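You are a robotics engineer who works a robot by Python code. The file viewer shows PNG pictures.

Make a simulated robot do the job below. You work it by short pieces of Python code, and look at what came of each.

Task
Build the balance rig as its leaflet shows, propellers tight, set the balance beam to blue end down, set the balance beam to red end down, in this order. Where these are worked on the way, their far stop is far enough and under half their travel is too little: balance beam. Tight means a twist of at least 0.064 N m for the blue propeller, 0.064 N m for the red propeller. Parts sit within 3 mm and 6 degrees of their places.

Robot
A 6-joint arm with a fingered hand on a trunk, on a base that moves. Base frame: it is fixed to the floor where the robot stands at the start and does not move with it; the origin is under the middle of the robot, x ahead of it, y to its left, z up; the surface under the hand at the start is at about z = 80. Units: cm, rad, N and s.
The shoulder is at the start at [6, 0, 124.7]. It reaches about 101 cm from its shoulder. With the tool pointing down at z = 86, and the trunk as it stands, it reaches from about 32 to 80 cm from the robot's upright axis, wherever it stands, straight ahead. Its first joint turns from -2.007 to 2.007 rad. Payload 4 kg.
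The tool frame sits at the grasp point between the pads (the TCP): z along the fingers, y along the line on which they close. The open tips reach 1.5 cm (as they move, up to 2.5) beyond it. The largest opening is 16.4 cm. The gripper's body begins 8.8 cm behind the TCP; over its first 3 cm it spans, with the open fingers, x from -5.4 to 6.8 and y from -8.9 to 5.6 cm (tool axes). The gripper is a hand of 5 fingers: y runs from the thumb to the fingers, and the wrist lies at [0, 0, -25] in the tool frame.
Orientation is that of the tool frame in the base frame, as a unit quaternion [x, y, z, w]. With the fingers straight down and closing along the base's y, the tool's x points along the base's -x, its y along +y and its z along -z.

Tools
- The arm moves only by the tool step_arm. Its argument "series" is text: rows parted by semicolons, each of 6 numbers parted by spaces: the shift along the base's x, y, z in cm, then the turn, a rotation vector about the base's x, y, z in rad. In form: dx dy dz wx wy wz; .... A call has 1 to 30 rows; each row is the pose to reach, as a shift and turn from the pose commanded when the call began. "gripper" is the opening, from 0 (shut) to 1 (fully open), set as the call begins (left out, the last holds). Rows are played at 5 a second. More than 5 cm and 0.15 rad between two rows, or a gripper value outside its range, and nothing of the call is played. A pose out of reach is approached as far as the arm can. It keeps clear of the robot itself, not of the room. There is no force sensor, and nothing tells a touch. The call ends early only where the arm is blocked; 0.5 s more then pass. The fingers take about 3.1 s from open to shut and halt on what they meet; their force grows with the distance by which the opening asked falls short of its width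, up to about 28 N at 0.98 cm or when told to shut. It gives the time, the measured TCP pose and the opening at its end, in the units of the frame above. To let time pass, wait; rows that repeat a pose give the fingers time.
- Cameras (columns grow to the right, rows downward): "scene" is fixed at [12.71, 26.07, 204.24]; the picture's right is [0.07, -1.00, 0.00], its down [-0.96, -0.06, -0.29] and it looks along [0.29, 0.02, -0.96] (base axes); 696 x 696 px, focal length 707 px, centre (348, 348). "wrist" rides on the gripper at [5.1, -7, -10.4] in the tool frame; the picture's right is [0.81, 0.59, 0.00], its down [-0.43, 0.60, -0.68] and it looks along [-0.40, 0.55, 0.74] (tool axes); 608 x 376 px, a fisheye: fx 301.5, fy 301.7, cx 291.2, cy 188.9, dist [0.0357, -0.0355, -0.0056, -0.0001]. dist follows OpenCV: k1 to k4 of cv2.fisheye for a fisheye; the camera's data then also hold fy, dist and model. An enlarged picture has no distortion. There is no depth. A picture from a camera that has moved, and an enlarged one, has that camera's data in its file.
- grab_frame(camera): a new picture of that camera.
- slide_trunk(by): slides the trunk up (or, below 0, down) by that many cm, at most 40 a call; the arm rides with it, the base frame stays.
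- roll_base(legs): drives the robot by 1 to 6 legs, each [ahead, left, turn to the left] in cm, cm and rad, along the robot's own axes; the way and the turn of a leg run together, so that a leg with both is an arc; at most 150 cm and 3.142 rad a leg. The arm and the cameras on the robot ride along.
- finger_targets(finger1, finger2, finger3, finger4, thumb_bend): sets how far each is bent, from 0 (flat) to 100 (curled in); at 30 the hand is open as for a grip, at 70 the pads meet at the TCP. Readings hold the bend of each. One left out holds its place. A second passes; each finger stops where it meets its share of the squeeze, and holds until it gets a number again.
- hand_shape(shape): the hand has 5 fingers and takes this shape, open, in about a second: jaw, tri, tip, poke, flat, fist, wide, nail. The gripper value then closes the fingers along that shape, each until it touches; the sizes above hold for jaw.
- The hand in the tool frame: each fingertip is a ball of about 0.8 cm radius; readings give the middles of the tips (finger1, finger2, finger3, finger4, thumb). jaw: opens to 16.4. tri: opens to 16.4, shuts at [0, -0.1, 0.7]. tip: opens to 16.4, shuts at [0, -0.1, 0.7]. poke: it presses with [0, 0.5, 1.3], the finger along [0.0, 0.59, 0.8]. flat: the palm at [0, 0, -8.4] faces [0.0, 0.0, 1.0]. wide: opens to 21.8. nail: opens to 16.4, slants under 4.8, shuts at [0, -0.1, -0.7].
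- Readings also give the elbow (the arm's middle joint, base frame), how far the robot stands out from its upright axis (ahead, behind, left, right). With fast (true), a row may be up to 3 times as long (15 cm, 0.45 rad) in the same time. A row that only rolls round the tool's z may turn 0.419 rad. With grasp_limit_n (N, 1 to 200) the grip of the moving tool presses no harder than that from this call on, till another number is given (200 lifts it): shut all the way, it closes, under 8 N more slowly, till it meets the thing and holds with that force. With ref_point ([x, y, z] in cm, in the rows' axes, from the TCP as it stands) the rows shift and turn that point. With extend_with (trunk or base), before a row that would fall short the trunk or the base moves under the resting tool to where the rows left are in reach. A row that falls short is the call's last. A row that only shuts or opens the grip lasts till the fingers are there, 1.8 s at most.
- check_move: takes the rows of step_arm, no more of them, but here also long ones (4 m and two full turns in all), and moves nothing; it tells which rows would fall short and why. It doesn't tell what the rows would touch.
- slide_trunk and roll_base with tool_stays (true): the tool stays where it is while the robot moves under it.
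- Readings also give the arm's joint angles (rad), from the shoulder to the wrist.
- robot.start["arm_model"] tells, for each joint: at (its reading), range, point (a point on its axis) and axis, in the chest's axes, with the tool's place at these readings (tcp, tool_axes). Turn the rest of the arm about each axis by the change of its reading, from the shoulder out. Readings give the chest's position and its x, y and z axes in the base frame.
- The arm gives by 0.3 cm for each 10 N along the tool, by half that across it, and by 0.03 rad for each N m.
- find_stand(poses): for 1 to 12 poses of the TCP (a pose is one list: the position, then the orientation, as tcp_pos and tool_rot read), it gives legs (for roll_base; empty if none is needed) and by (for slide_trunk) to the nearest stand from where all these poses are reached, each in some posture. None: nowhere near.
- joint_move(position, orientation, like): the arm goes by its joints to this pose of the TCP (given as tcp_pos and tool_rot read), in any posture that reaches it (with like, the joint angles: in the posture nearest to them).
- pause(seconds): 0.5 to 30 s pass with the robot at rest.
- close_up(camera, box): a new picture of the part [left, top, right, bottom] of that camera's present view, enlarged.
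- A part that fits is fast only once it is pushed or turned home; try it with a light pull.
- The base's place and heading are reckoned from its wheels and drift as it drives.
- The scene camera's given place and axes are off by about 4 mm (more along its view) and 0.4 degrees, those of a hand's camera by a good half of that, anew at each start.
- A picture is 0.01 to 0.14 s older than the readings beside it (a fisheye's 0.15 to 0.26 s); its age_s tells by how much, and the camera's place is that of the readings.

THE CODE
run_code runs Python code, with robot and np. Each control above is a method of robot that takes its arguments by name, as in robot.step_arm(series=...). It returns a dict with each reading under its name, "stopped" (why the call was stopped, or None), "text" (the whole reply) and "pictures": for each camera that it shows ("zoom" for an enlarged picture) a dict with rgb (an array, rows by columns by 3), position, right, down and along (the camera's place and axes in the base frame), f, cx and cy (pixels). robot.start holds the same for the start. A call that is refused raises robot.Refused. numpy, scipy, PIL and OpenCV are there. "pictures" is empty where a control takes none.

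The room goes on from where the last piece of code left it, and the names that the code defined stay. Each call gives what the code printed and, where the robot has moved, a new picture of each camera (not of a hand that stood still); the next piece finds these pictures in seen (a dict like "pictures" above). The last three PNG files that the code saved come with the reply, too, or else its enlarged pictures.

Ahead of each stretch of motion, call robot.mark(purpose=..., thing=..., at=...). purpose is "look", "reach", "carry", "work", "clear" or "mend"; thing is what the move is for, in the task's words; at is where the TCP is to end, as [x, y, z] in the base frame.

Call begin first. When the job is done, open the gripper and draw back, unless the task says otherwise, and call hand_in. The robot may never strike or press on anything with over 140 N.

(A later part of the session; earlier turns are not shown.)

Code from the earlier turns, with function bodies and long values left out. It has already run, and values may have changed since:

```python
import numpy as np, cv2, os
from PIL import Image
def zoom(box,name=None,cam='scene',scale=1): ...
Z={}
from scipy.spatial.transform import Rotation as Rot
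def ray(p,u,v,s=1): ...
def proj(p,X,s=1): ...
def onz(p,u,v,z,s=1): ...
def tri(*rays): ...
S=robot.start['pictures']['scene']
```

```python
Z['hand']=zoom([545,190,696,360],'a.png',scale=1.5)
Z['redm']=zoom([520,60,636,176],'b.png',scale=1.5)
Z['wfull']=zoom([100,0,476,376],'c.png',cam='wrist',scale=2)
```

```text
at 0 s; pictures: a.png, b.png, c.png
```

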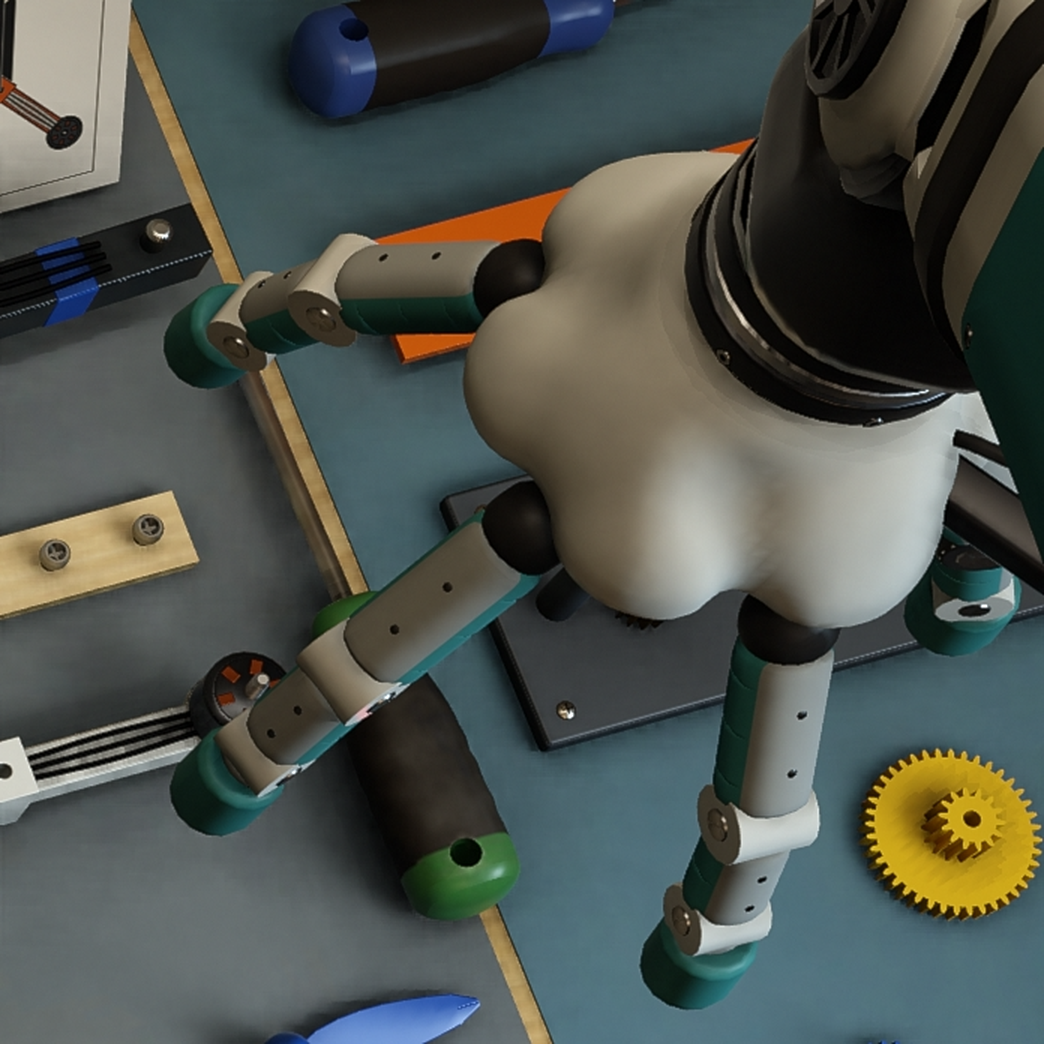

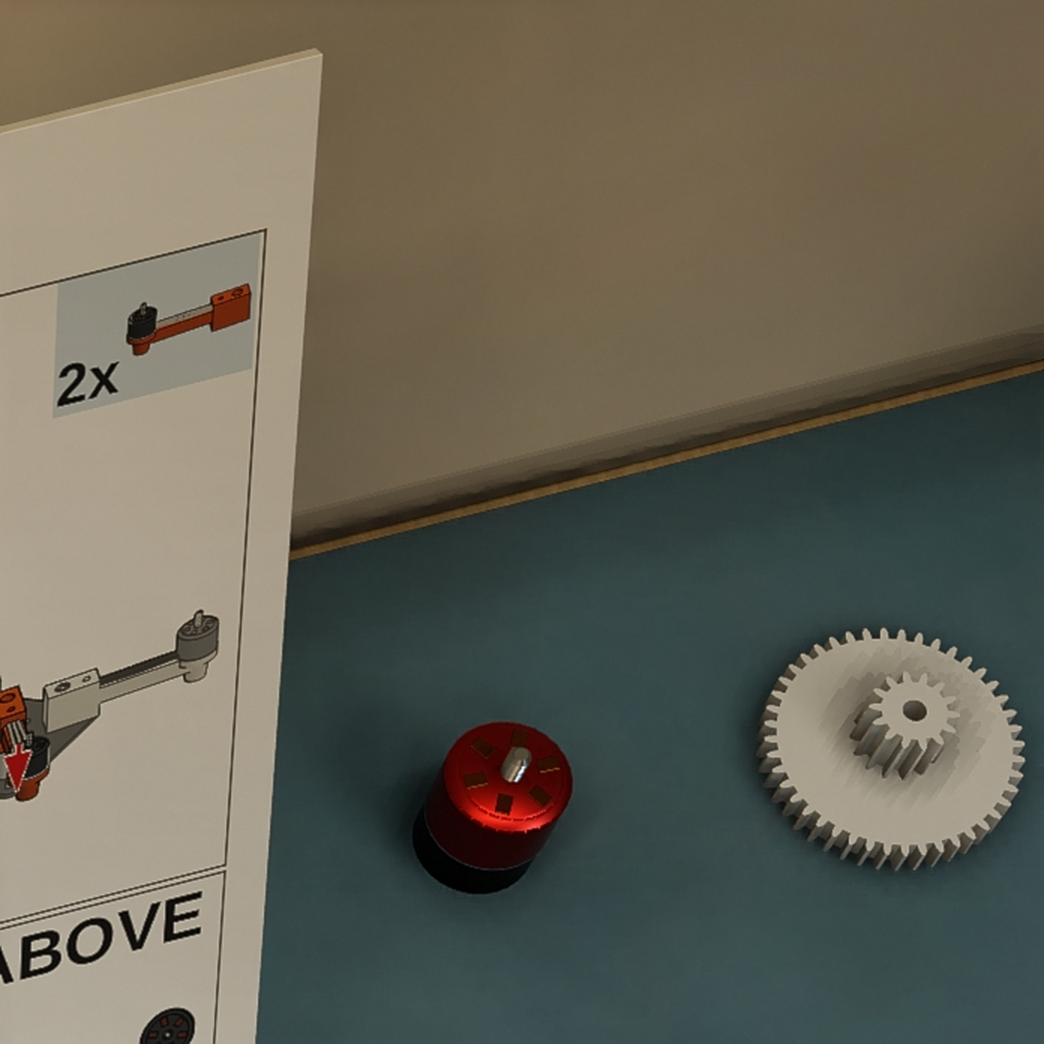

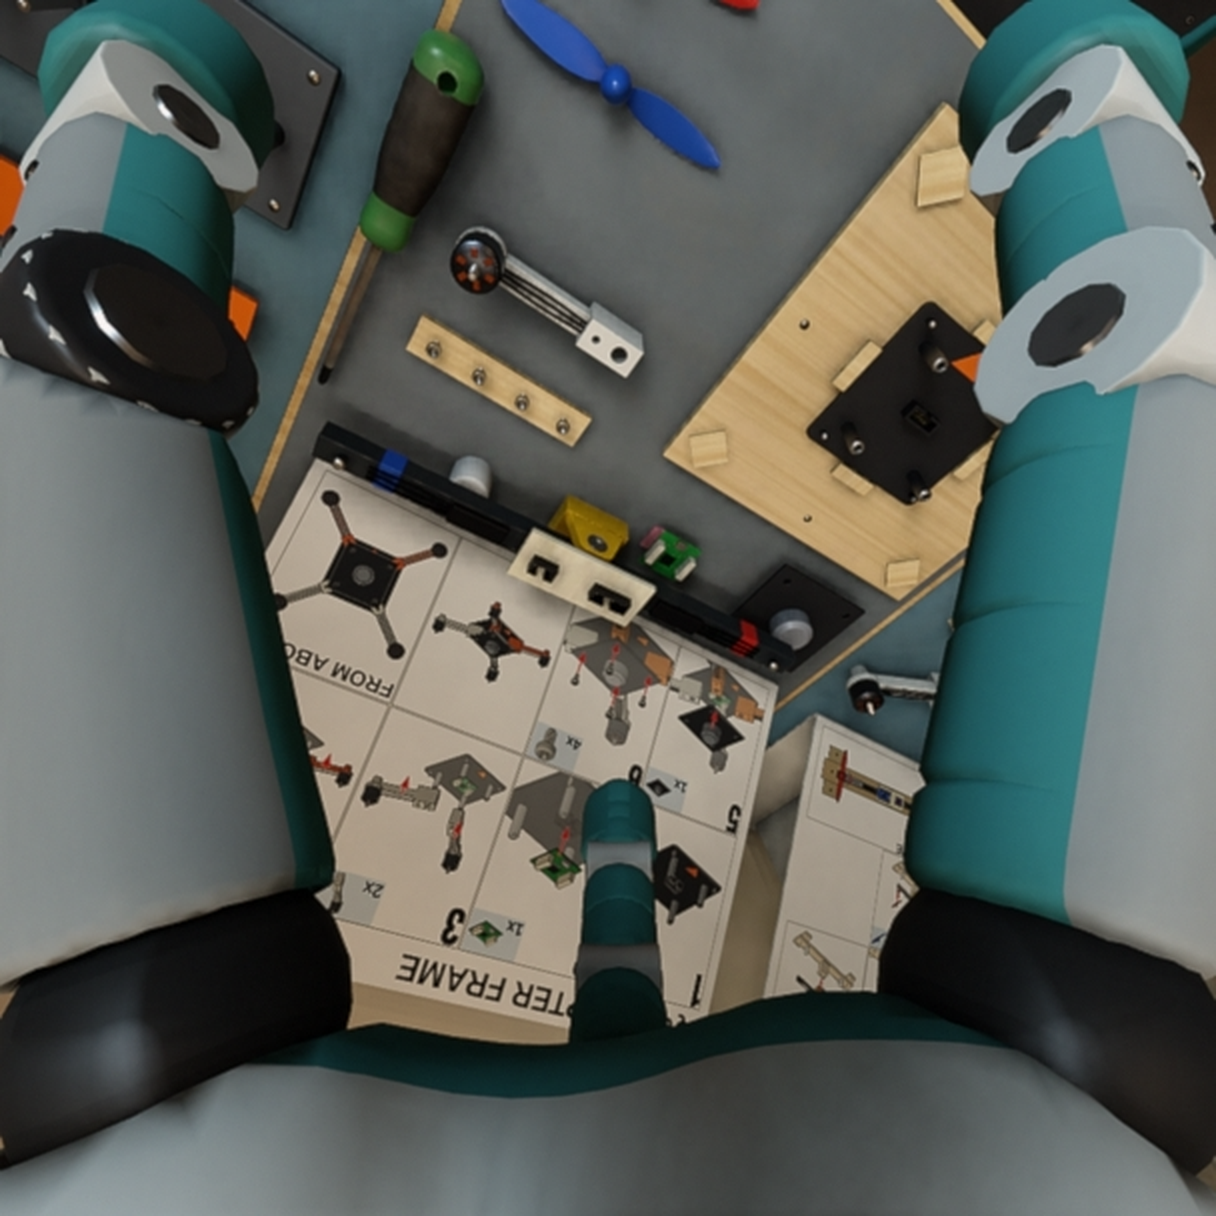

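```python
tcp0=np.array(robot.start['tcp_pos']); R0=Rot.from_quat(robot.start['tool_rot'])
def fingerplane(p,uv,az,s=1.5):
    e=R0.apply([np.cos(az),np.sin(az),0]); n=R0.apply([-np.sin(az),np.cos(az),0])
    o,d=ray(p,*uv,s); t=((tcp0-o)@n)/(d@n); X=o+t*d
    return np.array([(X-tcp0)@e,(X-tcp0)@R0.apply([0,0,1])])
for uv in [(512,280),(330,288),(247,322),(205,342)]: print('f3',fingerplane(Z['hand'],uv,np.radians(126)))
for uv in [(788,630),(762,828),(722,925),(692,970)]: print('f1',fingerplane(Z['hand'],uv,np.radians(-18)))
im=Z['hand']['rgb'].copy(); im=cv2.resize(im,None,fx=1.5,fy=1.5,interpolation=cv2.INTER_CUBIC)
for t in robot.start['fingertips']:
    X=tcp0+R0.apply(t); uv=proj(Z['hand'],X,1.5); rad=0.8*Z['hand']['f']*1.5/((X-S['position'])@S['along'])
    cv2.circle(im,tuple(int(a) for a in uv),int(rad),(255,255,0),1)
Image.fromarray(im).save('a.png')
TH=np.arctan2(0.336,0.942)
def uvz(X): 
    X=np.asarray(X,float); return np.stack([X[...,0]*np.cos(TH)+X[...,1]*np.sin(TH),-X[...,0]*np.sin(TH)+X[...,1]*np.cos(TH),X[...,2]],-1)
def xyz(U): 
    U=np.asarray(U,float); return np.stack([U[...,0]*np.cos(TH)-U[...,1]*np.sin(TH),U[...,0]*np.sin(TH)+U[...,1]*np.cos(TH),U[...,2]],-1)
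def vert(p,top,bot,zb,s=1.5):
    B=onz(p,*bot,zb,s); o,d=ray(p,*top,s); X,e=tri((o,d),(B,np.array([0,0,1.]))); return uvz(B),X[2]-zb,e
P=Z['post']
print('post FL',vert(P,(741,697),(813,711),80))
print('post BR',vert(P,(967,411),(1028,436),80))
for n,uv in [('BL',(701,482)),('BR',(967,411)),('FR',(1009,627)),('FL',(741,697))]: print(n,uvz(onz(P,*uv,85,1.5)))
print('pegs',uvz(onz(P,768,570,86.2,1.5)),uvz(onz(P,911,532,86.2,1.5)))
print('foot',vert(P,(301,245),(323,250),80))
print('stop',vert(P,(149,800),(193,805),80))
print('stop dia',np.linalg.norm(onz(P,160,723,82.5,1.5)-onz(P,160,879,82.5,1.5)))
print('motor',vert(P,(786,311),(816,323),80))
print('motor dia',np.linalg.norm(onz(P,790,238,82.5,1.5)-onz(P,790,388,82.5,1.5)))
Q=Z['redm']
print('red',vert(Q,(509,772),(476,838),80),vert(Q,(520,752),(476,838),80))
print('leaflet right: bottom',uvz(onz(Z['beamR'],903,226,80,1.5)),'wall',uvz(onz(Q,700,450,80,1.5)))
for z in [95,100,105]: print('top corner',uvz(onz(Q,322,55,z,1.5)))
```

```text
f3 [ 4.965 -9.935]
f3 [ 7.882 -5.678]
f3 [ 8.937 -2.537]
f3 [ 9.464 -0.764]
f1 [ 4.518 -9.518]
f1 [ 7.502 -5.578]
f1 [ 8.677 -2.43 ]
f1 [ 9.093 -0.413]
post FL (array([34.32 , 47.088, 80.   ]), np.float64(5.564987206346132), [0.006, 0.006])
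post BR (array([38.23 , 42.061, 80.   ]), np.float64(5.487188938335237), [0.016, 0.016])
BL [38.351 47.152 85.   ]
BR [38.276 42.171 85.   ]
FR [34.26  42.256 85.   ]
FL [34.374 47.221 85.   ]
pegs [36.303 46.026 86.2  ] [36.257 43.388 86.2  ]
foot (array([45.418, 54.44 , 80.   ]), np.float64(1.2886749886571494), [0.029, 0.029])
stop (array([35.821, 58.717, 80.   ]), np.float64(2.4936593614929308), [0.004, 0.004])
stop dia 2.8099545239680754
motor (array([41.445, 45.539, 80.   ]), np.float64(2.3782926904110155), [0.014, 0.014])
motor dia 2.8138096966698005
red (array([ 83.356, -44.213,  80.   ]), np.float64(2.5637727950593643), [0.034, 0.034]) (array([ 83.356, -44.213,  80.   ]), np.float64(3.3378416149763552), [0.034, 0.034])
leaflet right: bottom [ 70.953 -33.74   80.   ] wall [ 91.351 -52.706  80.   ]
top corner [ 93.644 -39.942  95.   ]
top corner [ 90.307 -37.186 100.   ]
top corner [ 86.97  -34.429 105.   ]
at 0 s; pictures: a.png
```

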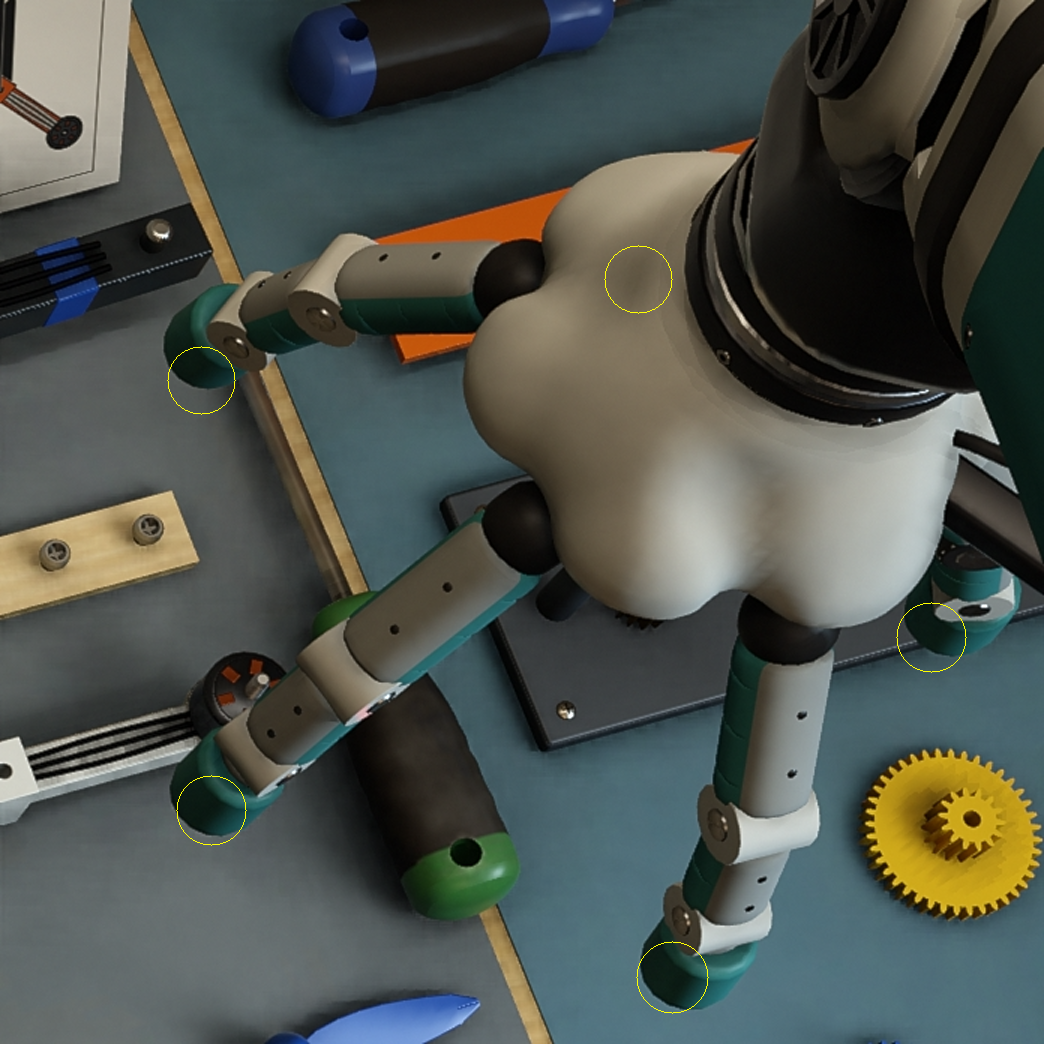

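```python
def crop(p,c,half,name,k=4,s=1,pts=None,gamma=1.0):
    # crop around c (given in a picture scaled by s); returns mapping
    cx,cy=(c[0]+.5)/s-.5,(c[1]+.5)/s-.5
    x0,y0=int(cx-half),int(cy-half)
    im=Image.fromarray(p['rgb']).crop((x0,y0,x0+2*half,y0+2*half)).resize((2*half*k,2*half*k),Image.BICUBIC)
    a=np.array(im); a=(255*(a/255.)**gamma).astype(np.uint8)
    q=dict(p); q['rgb']=a; q['f']=p['f']*k; q['cx']=(p['cx']-x0+.5)*k-.5; q['cy']=(p['cy']-y0+.5)*k-.5
    if 'fy' in p: q['fy']=p['fy']*k
    if name: Image.fromarray(a).save(name)
    return q
B=Z['beamR'];BL=Z['beamL']
print('bracket FR',vert(B,(312,657),(297,697),80),'FL',vert(B,(85,729),(77,764),80))
for z in [84.6,84.8,85.0]:
    print(z,'end FT',uvz(onz(B,1040,320,z,1.5)),'end BT',uvz(onz(B,1008,254,z,1.5)),'red FT',uvz(onz(BL,242,584,z,1.5)),'red BT',uvz(onz(BL,215,512,z,1.5)))
print('end thickness',vert(B,(1040,320),(1016,362),83.2), vert(BL,(242,584),(239,616),83.2))
for z in [85.8,86.0,86.2]:
    print(z,'deck',uvz(onz(B,453,541,z,1.5)),uvz(onz(B,381,373,z,1.5)),uvz(onz(BL,917,409,z,1.5)),uvz(onz(BL,847,236,z,1.5)))
for uv in [(484,535),(500,560),(525,574),(552,578),(580,572),(600,558)]: print('stop bottom',uvz(onz(B,*uv,80,1.5)))
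for uv in [(538,519),(560,530),(583,532),(610,524),(630,505),(637,485)]: print('stop top',uvz(onz(B,*uv,82.4,1.5)))
q=crop(B,(560,490),120,'a.png',k=4,s=1.5,gamma=0.6)
q2=crop(Z['w0'],(750,640),120,'b.png',k=4,s=2.4,gamma=0.6)
```

```text
bracket FR (array([ 64.137, -17.631,  80.   ]), np.float64(2.0747456233848), [0.029, 0.029]) FL (array([ 63.959, -12.696,  80.   ]), np.float64(1.8243515092118656), [0.05, 0.05])
84.6 end FT [ 66.306 -33.715  84.6  ] end BT [ 67.897 -33.611  84.6  ] red FT [64.541  3.373 84.6  ] red BT [66.183  3.459 84.6  ]
84.8 end FT [ 66.23  -33.624  84.8  ] end BT [ 67.818 -33.521  84.8  ] red FT [64.468  3.401 84.8  ] red BT [66.107  3.487 84.8  ]
85.0 end FT [ 66.154 -33.534  85.   ] end BT [ 67.74  -33.431  85.   ] red FT [64.394  3.429 85.   ] red BT [66.031  3.515 85.   ]
end thickness (array([ 66.072, -33.523,  83.2  ]), np.float64(1.9033841886069212), [0.027, 0.027]) (array([64.402,  3.43 , 83.2  ]), np.float64(1.7823733694430501), [0.002, 0.002])
85.8 deck [ 64.476 -19.999  85.8  ] [ 68.399 -19.814  85.8  ] [ 64.015 -10.572  85.8  ] [ 68.001 -10.385  85.8  ]
86.0 deck [ 64.402 -19.931  86.   ] [ 68.318 -19.747  86.   ] [ 63.941 -10.52   86.   ] [ 67.921 -10.333  86.   ]
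86.2 deck [ 64.328 -19.863  86.2  ] [ 68.238 -19.679  86.2  ] [ 63.868 -10.468  86.2  ] [ 67.841 -10.281  86.2  ]
stop bottom [ 66.57 -22.65  80.  ]
stop bottom [ 65.933 -22.786  80.   ]
stop bottom [ 65.484 -23.189  80.   ]
stop bottom [ 65.241 -23.708  80.   ]
stop bottom [ 65.21  -24.325  80.   ]
stop bottom [ 65.398 -24.842  80.   ]
stop top [ 65.72  -23.024  82.4  ]
stop top [ 65.36  -23.381  82.4  ]
stop top [ 65.187 -23.827  82.4  ]
stop top [ 65.204 -24.429  82.4  ]
stop top [ 65.497 -24.975  82.4  ]
stop top [ 65.886 -25.269  82.4  ]
at 0 s; pictures: a.png, b.png
```

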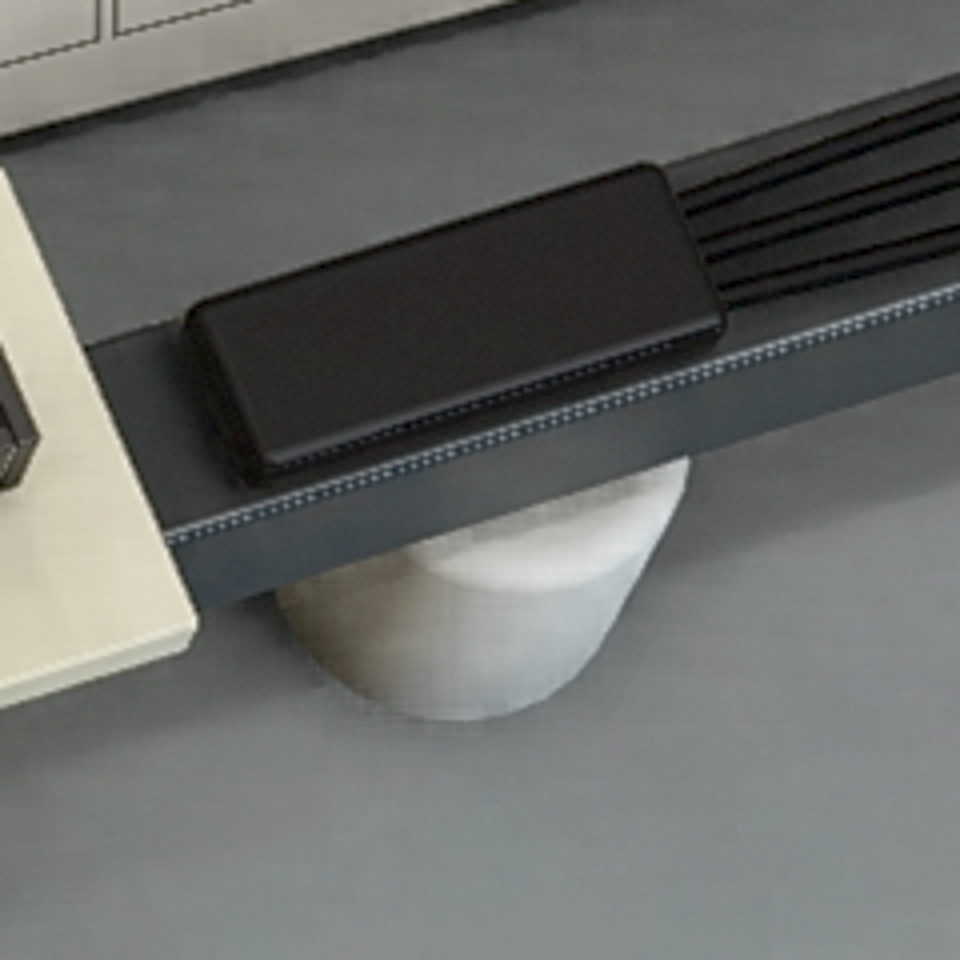

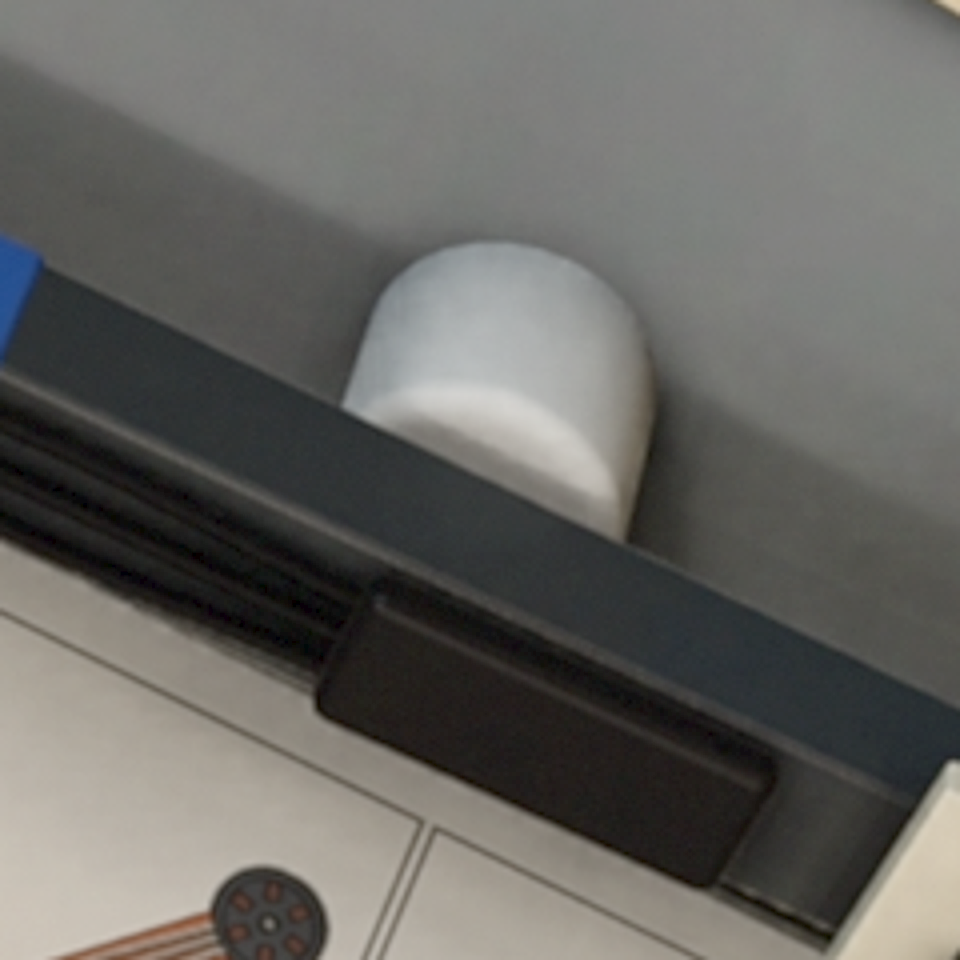

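```python
from scipy.spatial.transform import Slerp
RDOWN=Rot.from_quat([0,1,0,0])
def Rtool(alpha_t_deg,tilt=None):
    # alpha_t: azimuth of tool y in the table frame; tilt: rotation (base frame) applied afterwards
    R=Rot.from_rotvec([0,0,np.radians(alpha_t_deg)+TH-np.pi/2])*RDOWN
    return R if tilt is None else tilt*R
class St: pass
st=St(); st.p=np.array(robot.start['tcp_pos'],float); st.R=Rot.from_quat(robot.start['tool_rot']); st.last=robot.start; st.log=[]
def path_rows(wps,v=4.0,w=0.12,ease=True,vend=None,blend=0.0):
    # wps: list of (pos,Rot); returns list of poses sampled along the way with soft start and end
    P=[st.p]+[np.array(a,float) for a,b in wps]; Rs=[st.R]+[b for a,b in wps]
    dp=[];dr=[]
    for i in range(len(P)-1):
        n=200; sl=Slerp([0,1],Rot.concatenate([Rs[i],Rs[i+1]]))
        t=np.linspace(0,1,n+1)[(0 if i==0 else 1):]
        dp.append(P[i]+np.outer(t,P[i+1]-P[i])); dr.append(sl(t))
    dp=np.vstack(dp); dr=Rot.concatenate(dr)
    ds=np.maximum(np.linalg.norm(np.diff(dp,axis=0),axis=1)/v,(dr[1:]*dr[:-1].inv()).magnitude()/w)
    s=np.r_[0,np.cumsum(ds+1e-9)]; T=s[-1]
    if ease:
        n=int(np.ceil(T+2.0)); 
        vel=np.minimum(1,np.minimum((np.arange(n)+1)/2.5,(n-np.arange(n))/3.0))
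        while vel.sum()<T:
            n+=1; vel=np.minimum(1,np.minimum((np.arange(n)+1)/2.5,(n-np.arange(n))/3.0))
    else:
        n=max(1,int(np.ceil(T-1e-6))); vel=np.ones(n)
    ss=np.cumsum(vel)/vel.sum()*T
    sl=Slerp(s,dr); ss=np.clip(ss,0,T)
    return [(np.array([np.interp(x,s,dp[:,k]) for k in range(3)]),sl(x)) for x in ss]
def ser(poses):
    return '; '.join(' '.join('%.4f'%x for x in np.r_[p-st.p,(R*st.R.inv()).as_rotvec()]) for p,R in poses)
def report(r,tag=''):
    st.last=r
    p=np.array(r['tcp_pos']);R=Rot.from_quat(r['tool_rot'])
    print(tag,'t',r['time'],'stopped',r['stopped'],'uvz',uvz(p),'err(uvz)',uvz(p-st.p),'rot err',uvz((R*st.R.inv()).as_rotvec()),'open',r['opening'])
    st.log.append((tag,st.p.copy(),st.R,{k:v for k,v in r.items() if k!='pictures'}))
def play(poses,tag='',**kw):
    r=None
    while poses:
        k=30 if len(poses)<=30 else int(np.ceil(len(poses)/np.ceil(len(poses)/30)))
        ch,poses=poses[:k],poses[k:]
        r=robot.step_arm(series=ser(ch),**kw); kw={a:b for a,b in kw.items() if a not in('gripper',)}
        st.p,st.R=ch[-1][0].copy(),ch[-1][1]
        report(r,tag)
        if r['stopped']: print(r['text']); break
    return r
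def check(poses):
    k=max(1,int(np.ceil(len(poses)/29))); ps=poses[::-1][::k][::-1]
    return robot.check_move(series=ser(ps))['text']
def move(wps,tag='',v=4.0,w=0.12,ease=True,**kw):
    return play(path_rows(wps,v,w,ease),tag,**kw)
def tips(r=None):
    r=r or st.last; T=np.array(r['fingertips']); print('tips',T.tolist(),'r',np.hypot(T[:,0],T[:,1]),'bend',r['bend'],'q',r['joint angles'])
# keep start views of the jig for later calibration
Z['w0_jig']=zoom([290,60,420,190],cam='wrist'); Z['w0_red']=zoom([270,130,400,260],cam='wrist'); Z['w0_prop']=zoom([210,0,340,130],cam='wrist')
Z['s_jig']=zoom([395,295,511,411]); Z['s_jig2']=zoom([345,300,461,416]); Z['s_rigR']=zoom([240,330,356,446]); Z['s_rigC']=zoom([148,352,264,468]); Z['s_rigL']=zoom([60,385,176,501])
tgt=xyz([66.55,-24.08,92.5]); Rg=Rtool(7.7)
ps=path_rows([(xyz([62,-24.3,100]),Rtool(20)),(tgt,Rg)])
print(len(ps),check(ps))
```

```text
12 every row is in reach
fingertips at the last pose, as now bent (base frame): [[64.3, 5.9, 92.0], [74.8, 7.7, 92.0], [79.6, -1.7, 92.0], [72.1, -9.2, 92.0], [62.7, -4.5, 92.0]]
at 0 s; pictures: scene, wrist, 026_zoom.png, 027_zoom.png, 028_zoom.png
```

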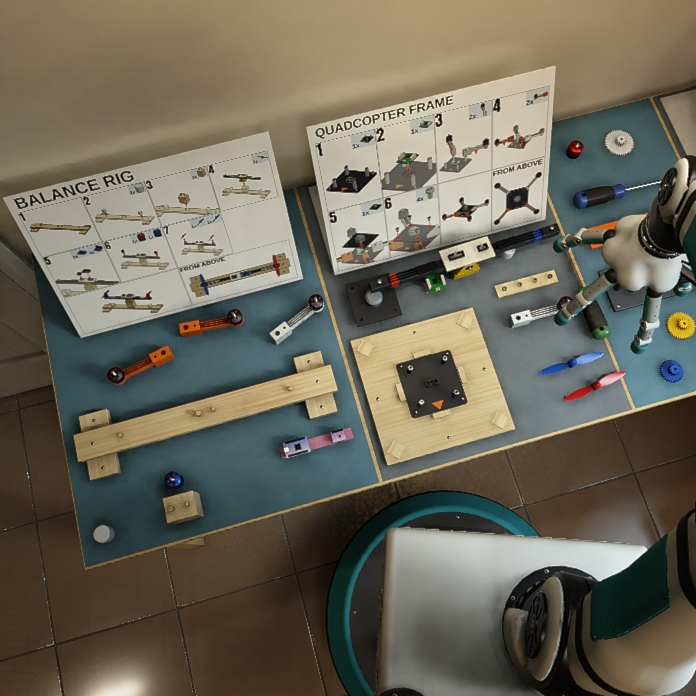

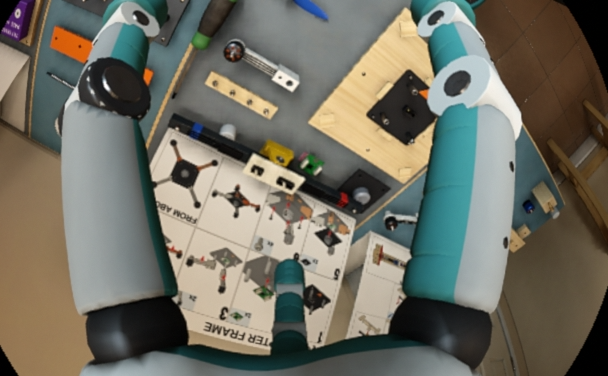

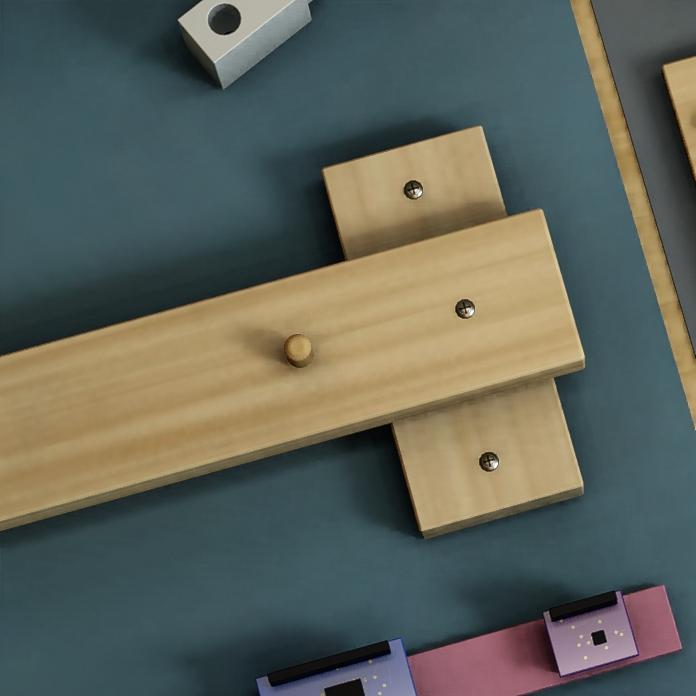

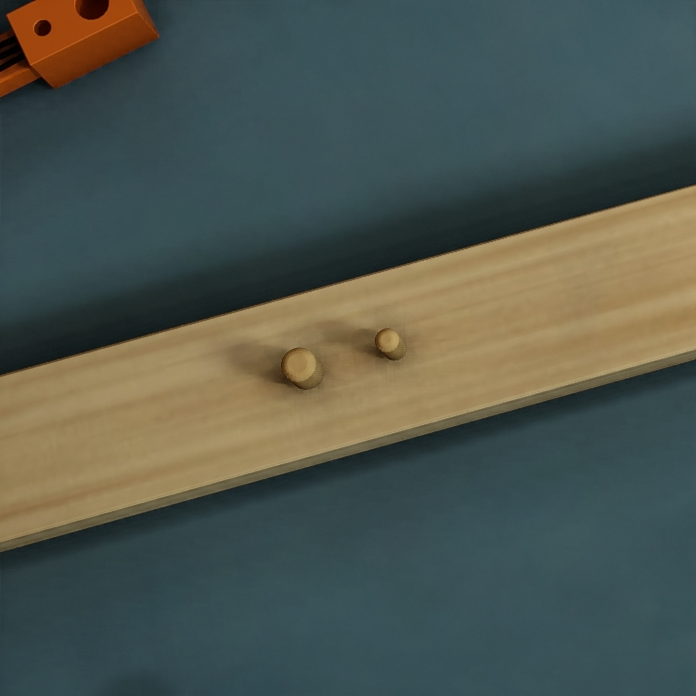

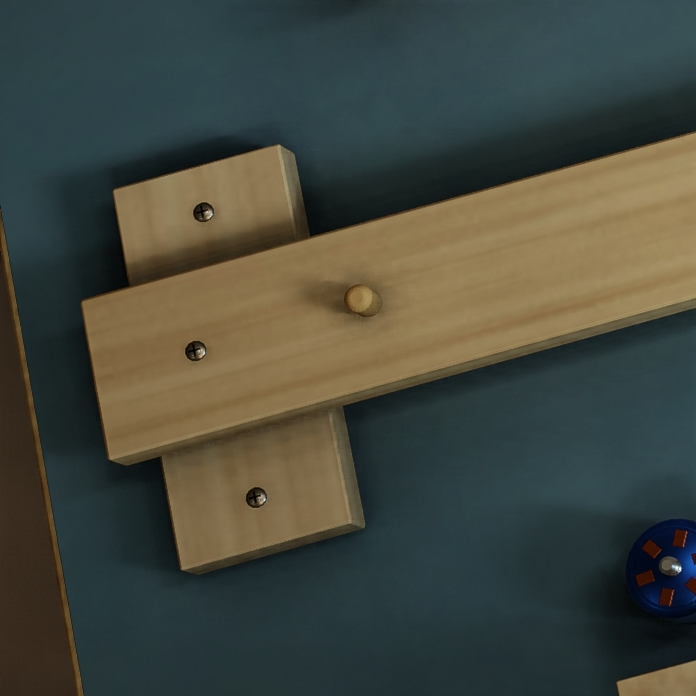

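```python
robot.mark(purpose='reach',thing='stop under the balance beam',at=xyz([66.55,-24.08,82.3]).round(1).tolist())
r=robot.hand_shape(shape='nail'); report(r,'shape'); tips()
r=play(ps,'hover stop2',gripper=0.27); tips()
print(r['text'])
Z['h1']=zoom([100,0,476,376],'a.png',cam='wrist',scale=2)
Z['h1s']=zoom([460,170,620,330],'b.png',scale=1.5)
```

```text
shape t 0.9 stopped None uvz [ 45.408 -25.126 112.66 ] err(uvz) [ 0.024 -0.051  0.02 ] rot err [-0.002  0.001  0.   ] open 16.41
tips [[11.22, -3.6, -0.88], [5.25, 7.32, 0.7], [-5.3, 7.33, 0.72], [-11.09, -3.64, -0.79], [0.03, -9.05, 0.62]] r [11.783  9.008  9.045 11.672  9.05 ] bend [0.0, 30.0, 30.0, 0.0, 22.0] q [0.185, 0.204, 0.0, 1.995, -0.002, 0.942, -1.754]
hover stop2 t 4.5 stopped None uvz [ 66.211 -24.073  92.51 ] err(uvz) [-0.339  0.007  0.01 ] rot err [-0.004  0.005  0.003] open 4.61
tips [[11.28, -3.63, -1.12], [1.88, 2.36, -0.7], [-1.77, 2.37, -0.75], [-11.32, -3.62, -1.04], [-0.05, -2.98, -0.8]] r [11.85   3.017  2.958 11.885  2.98 ] bend [0.0, 64.0, 64.0, 0.0, 53.0] q [0.005, 0.97, 0.0, 1.316, -0.005, 0.855, -0.48]
time: 4.5
tcp_pos: [70.45, -0.43, 92.51]
tool_rot: [0.519, 0.855, -0.003, 0.0]
opening: 4.61
shape: nail
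bend: [0.0, 64.0, 64.0, 0.0, 53.0]
fingertips: [[11.28, -3.63, -1.12], [1.88, 2.36, -0.7], [-1.77, 2.37, -0.75], [-11.32, -3.62, -1.04], [-0.05, -2.98, -0.8]]
joint angles: [0.005, 0.97, 0.0, 1.316, -0.005, 0.855, -0.48]
elbow: [37.51, -0.09, 141.38]
joints allow a turn about the tool's z of: [3.491, -2.443]
trunk travel left (down, up): [-77.5, 21.5]
robot x, y, heading: [-0.07, 0.05, 0.0]
stands out: [78.7, 30.8, 30.8, 30.8]
chest position: [0.3, -0.03, 124.62]
chest axes: [[1.0, 0.0, -0.0022], [0.0, 1.0, -0.0008], [0.0022, 0.0008, 1.0]]
at 5 s; pictures: scene, wrist, a.png, b.png
```

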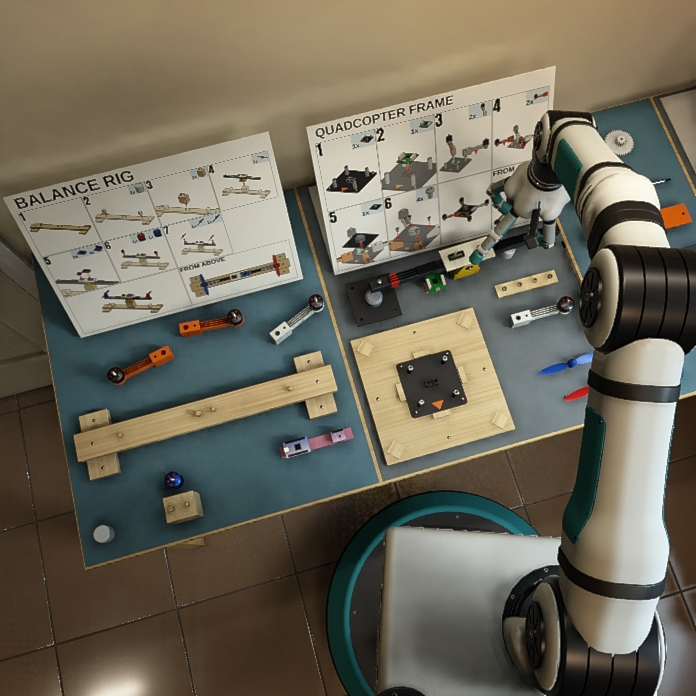

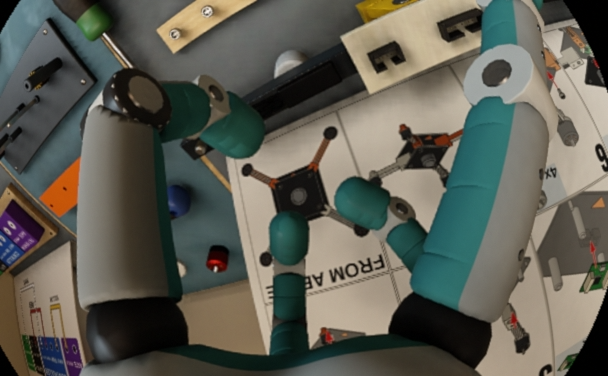

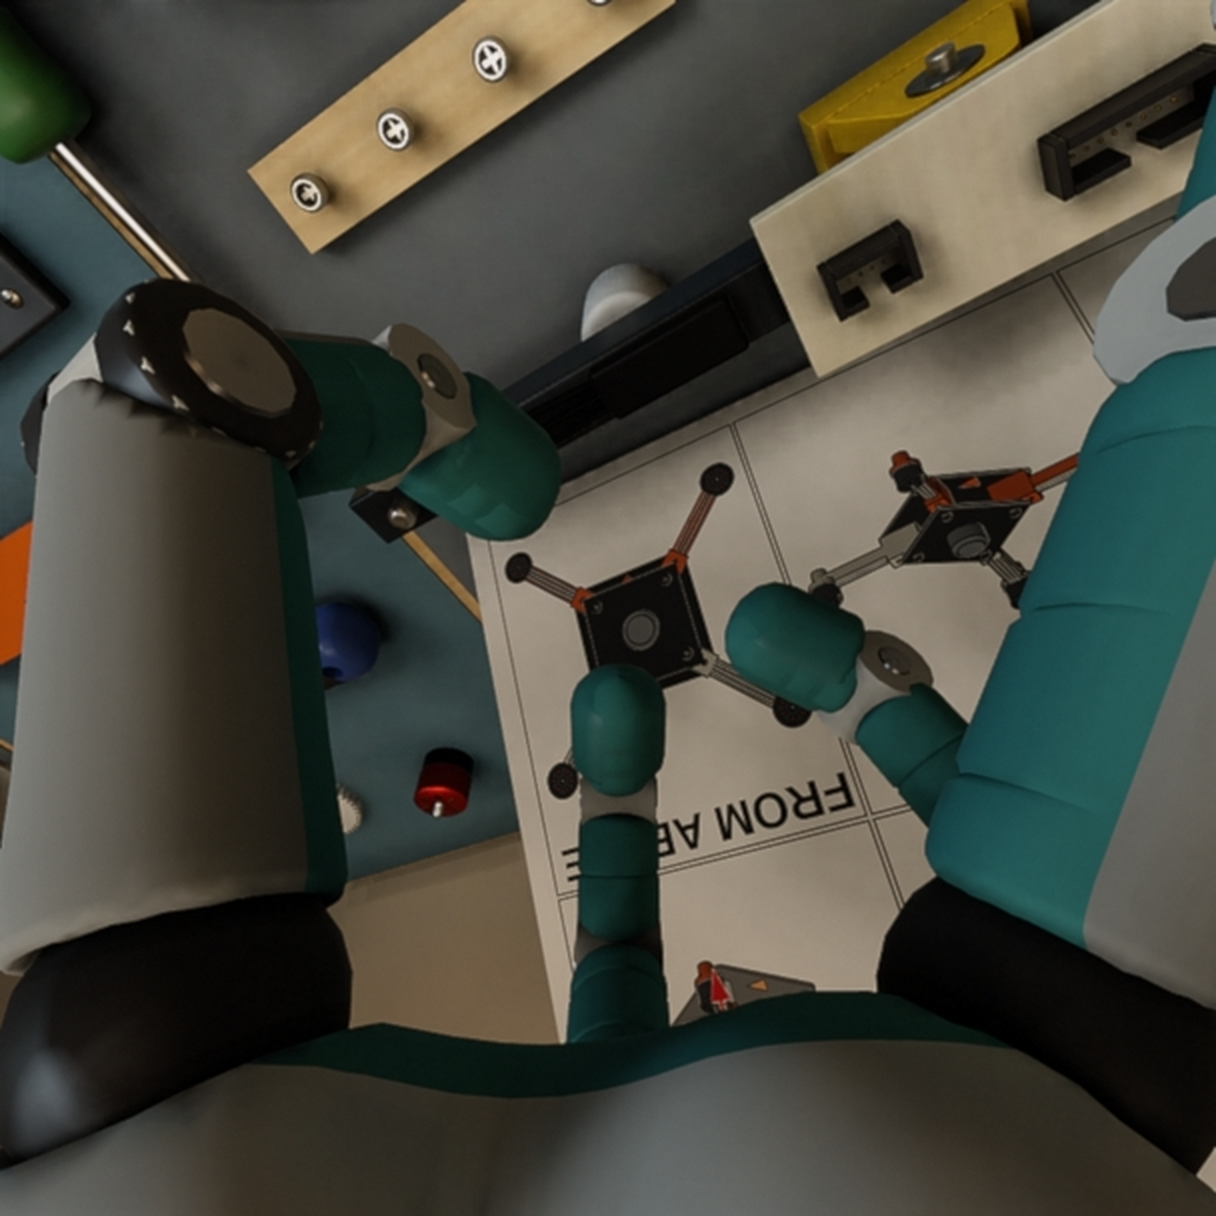

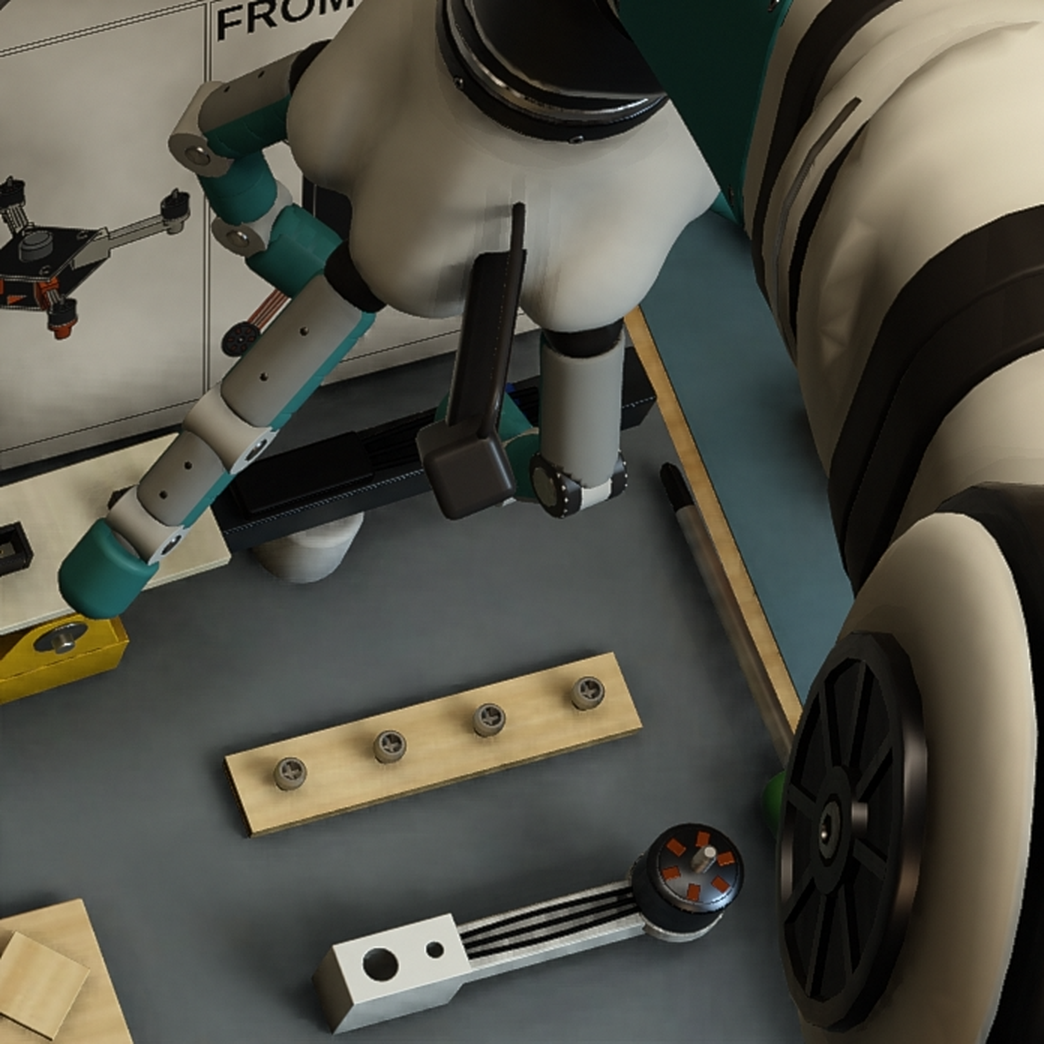

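```python
def camR(p): 
    return Rot.from_matrix(np.c_[p['right'],p['down'],p['along']])
# nominal mount from start
MR=Rot.from_quat(robot.start['tool_rot']).inv()*camR(robot.start['pictures']['wrist']); MP=np.array([5.1,-7,-10.4])
def tool_of(p):
    R=camR(p)*MR.inv(); return np.array(p['position'])-R.apply(MP),R
print(tool_of(Z['h1'])[0],st.last['tcp_pos'],MR.as_matrix())
OBS=[]  # (landmark, view name, picture, u, v, scale)
def ob(view,pic,s,**pts):
    for k,(u,v) in pts.items(): OBS.append((k,view,pic,u,v,s))
ob('S',Z['beamR'],1.5,bpeg=(962,293),dFR=(453,541),dBR=(381,373),s1=(947,728),s2=(810,765),s3=(674,802),s4=(536,840),stBL=(446,818),stBR=(980,675),stFR=(1021,775),stFL=(483,922),axle=(224,662),lm1=(823,148),lm2=(467,243),lc=(651,35),lj=(419,323),kFRb=(297,697),kFRt=(312,657))
ob('S',Z['redm'],1.5,rshaft=(520,752))
ob('w0',Z['w0'],2.4,bpeg=(183,531),dFR=(1031,822),dBR=(918,998),s1=(595,42),s2=(792,158),s3=(979,268),s4=(1157,373),stBL=(1199,453),stBR=(479,29),stFL=(1282,335),axle=(1321,857),lm1=(150,677),lm2=(622,904),lc=(293,1010),lj=(718,846),kFRb=(1184,661),kFRt=(1178,729))
ob('h1',Z['h1'],2,bpeg=(402,515),dFR=(752,222),dBR=(819,376),s1=(309,191),s2=(395,130),s3=(491,60),stBR=(313,253),stFR=(248,172),axle=(944,58),lm1=(518,568),lm2=(716,479),lc=(641,629),lj=(733,423),rshaft=(439,811))
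Image.fromarray(Z['w0_jig']['rgb']).resize((1216,1216),Image.LANCZOS).save('a.png')
Image.fromarray(Z['s_jig']['rgb']).resize((1044,1044),Image.LANCZOS).save('b.png')
Z['h1o']=zoom([10,60,160,240],'c.png',cam='wrist',scale=1.5)
```

```text
[70.54  -0.26  92.537] [70.45, -0.43, 92.51] [[ 0.809 -0.432 -0.398]
 [ 0.587  0.596  0.547]
 [ 0.001 -0.677  0.736]]
at 5 s; pictures: a.png, b.png, c.png
```

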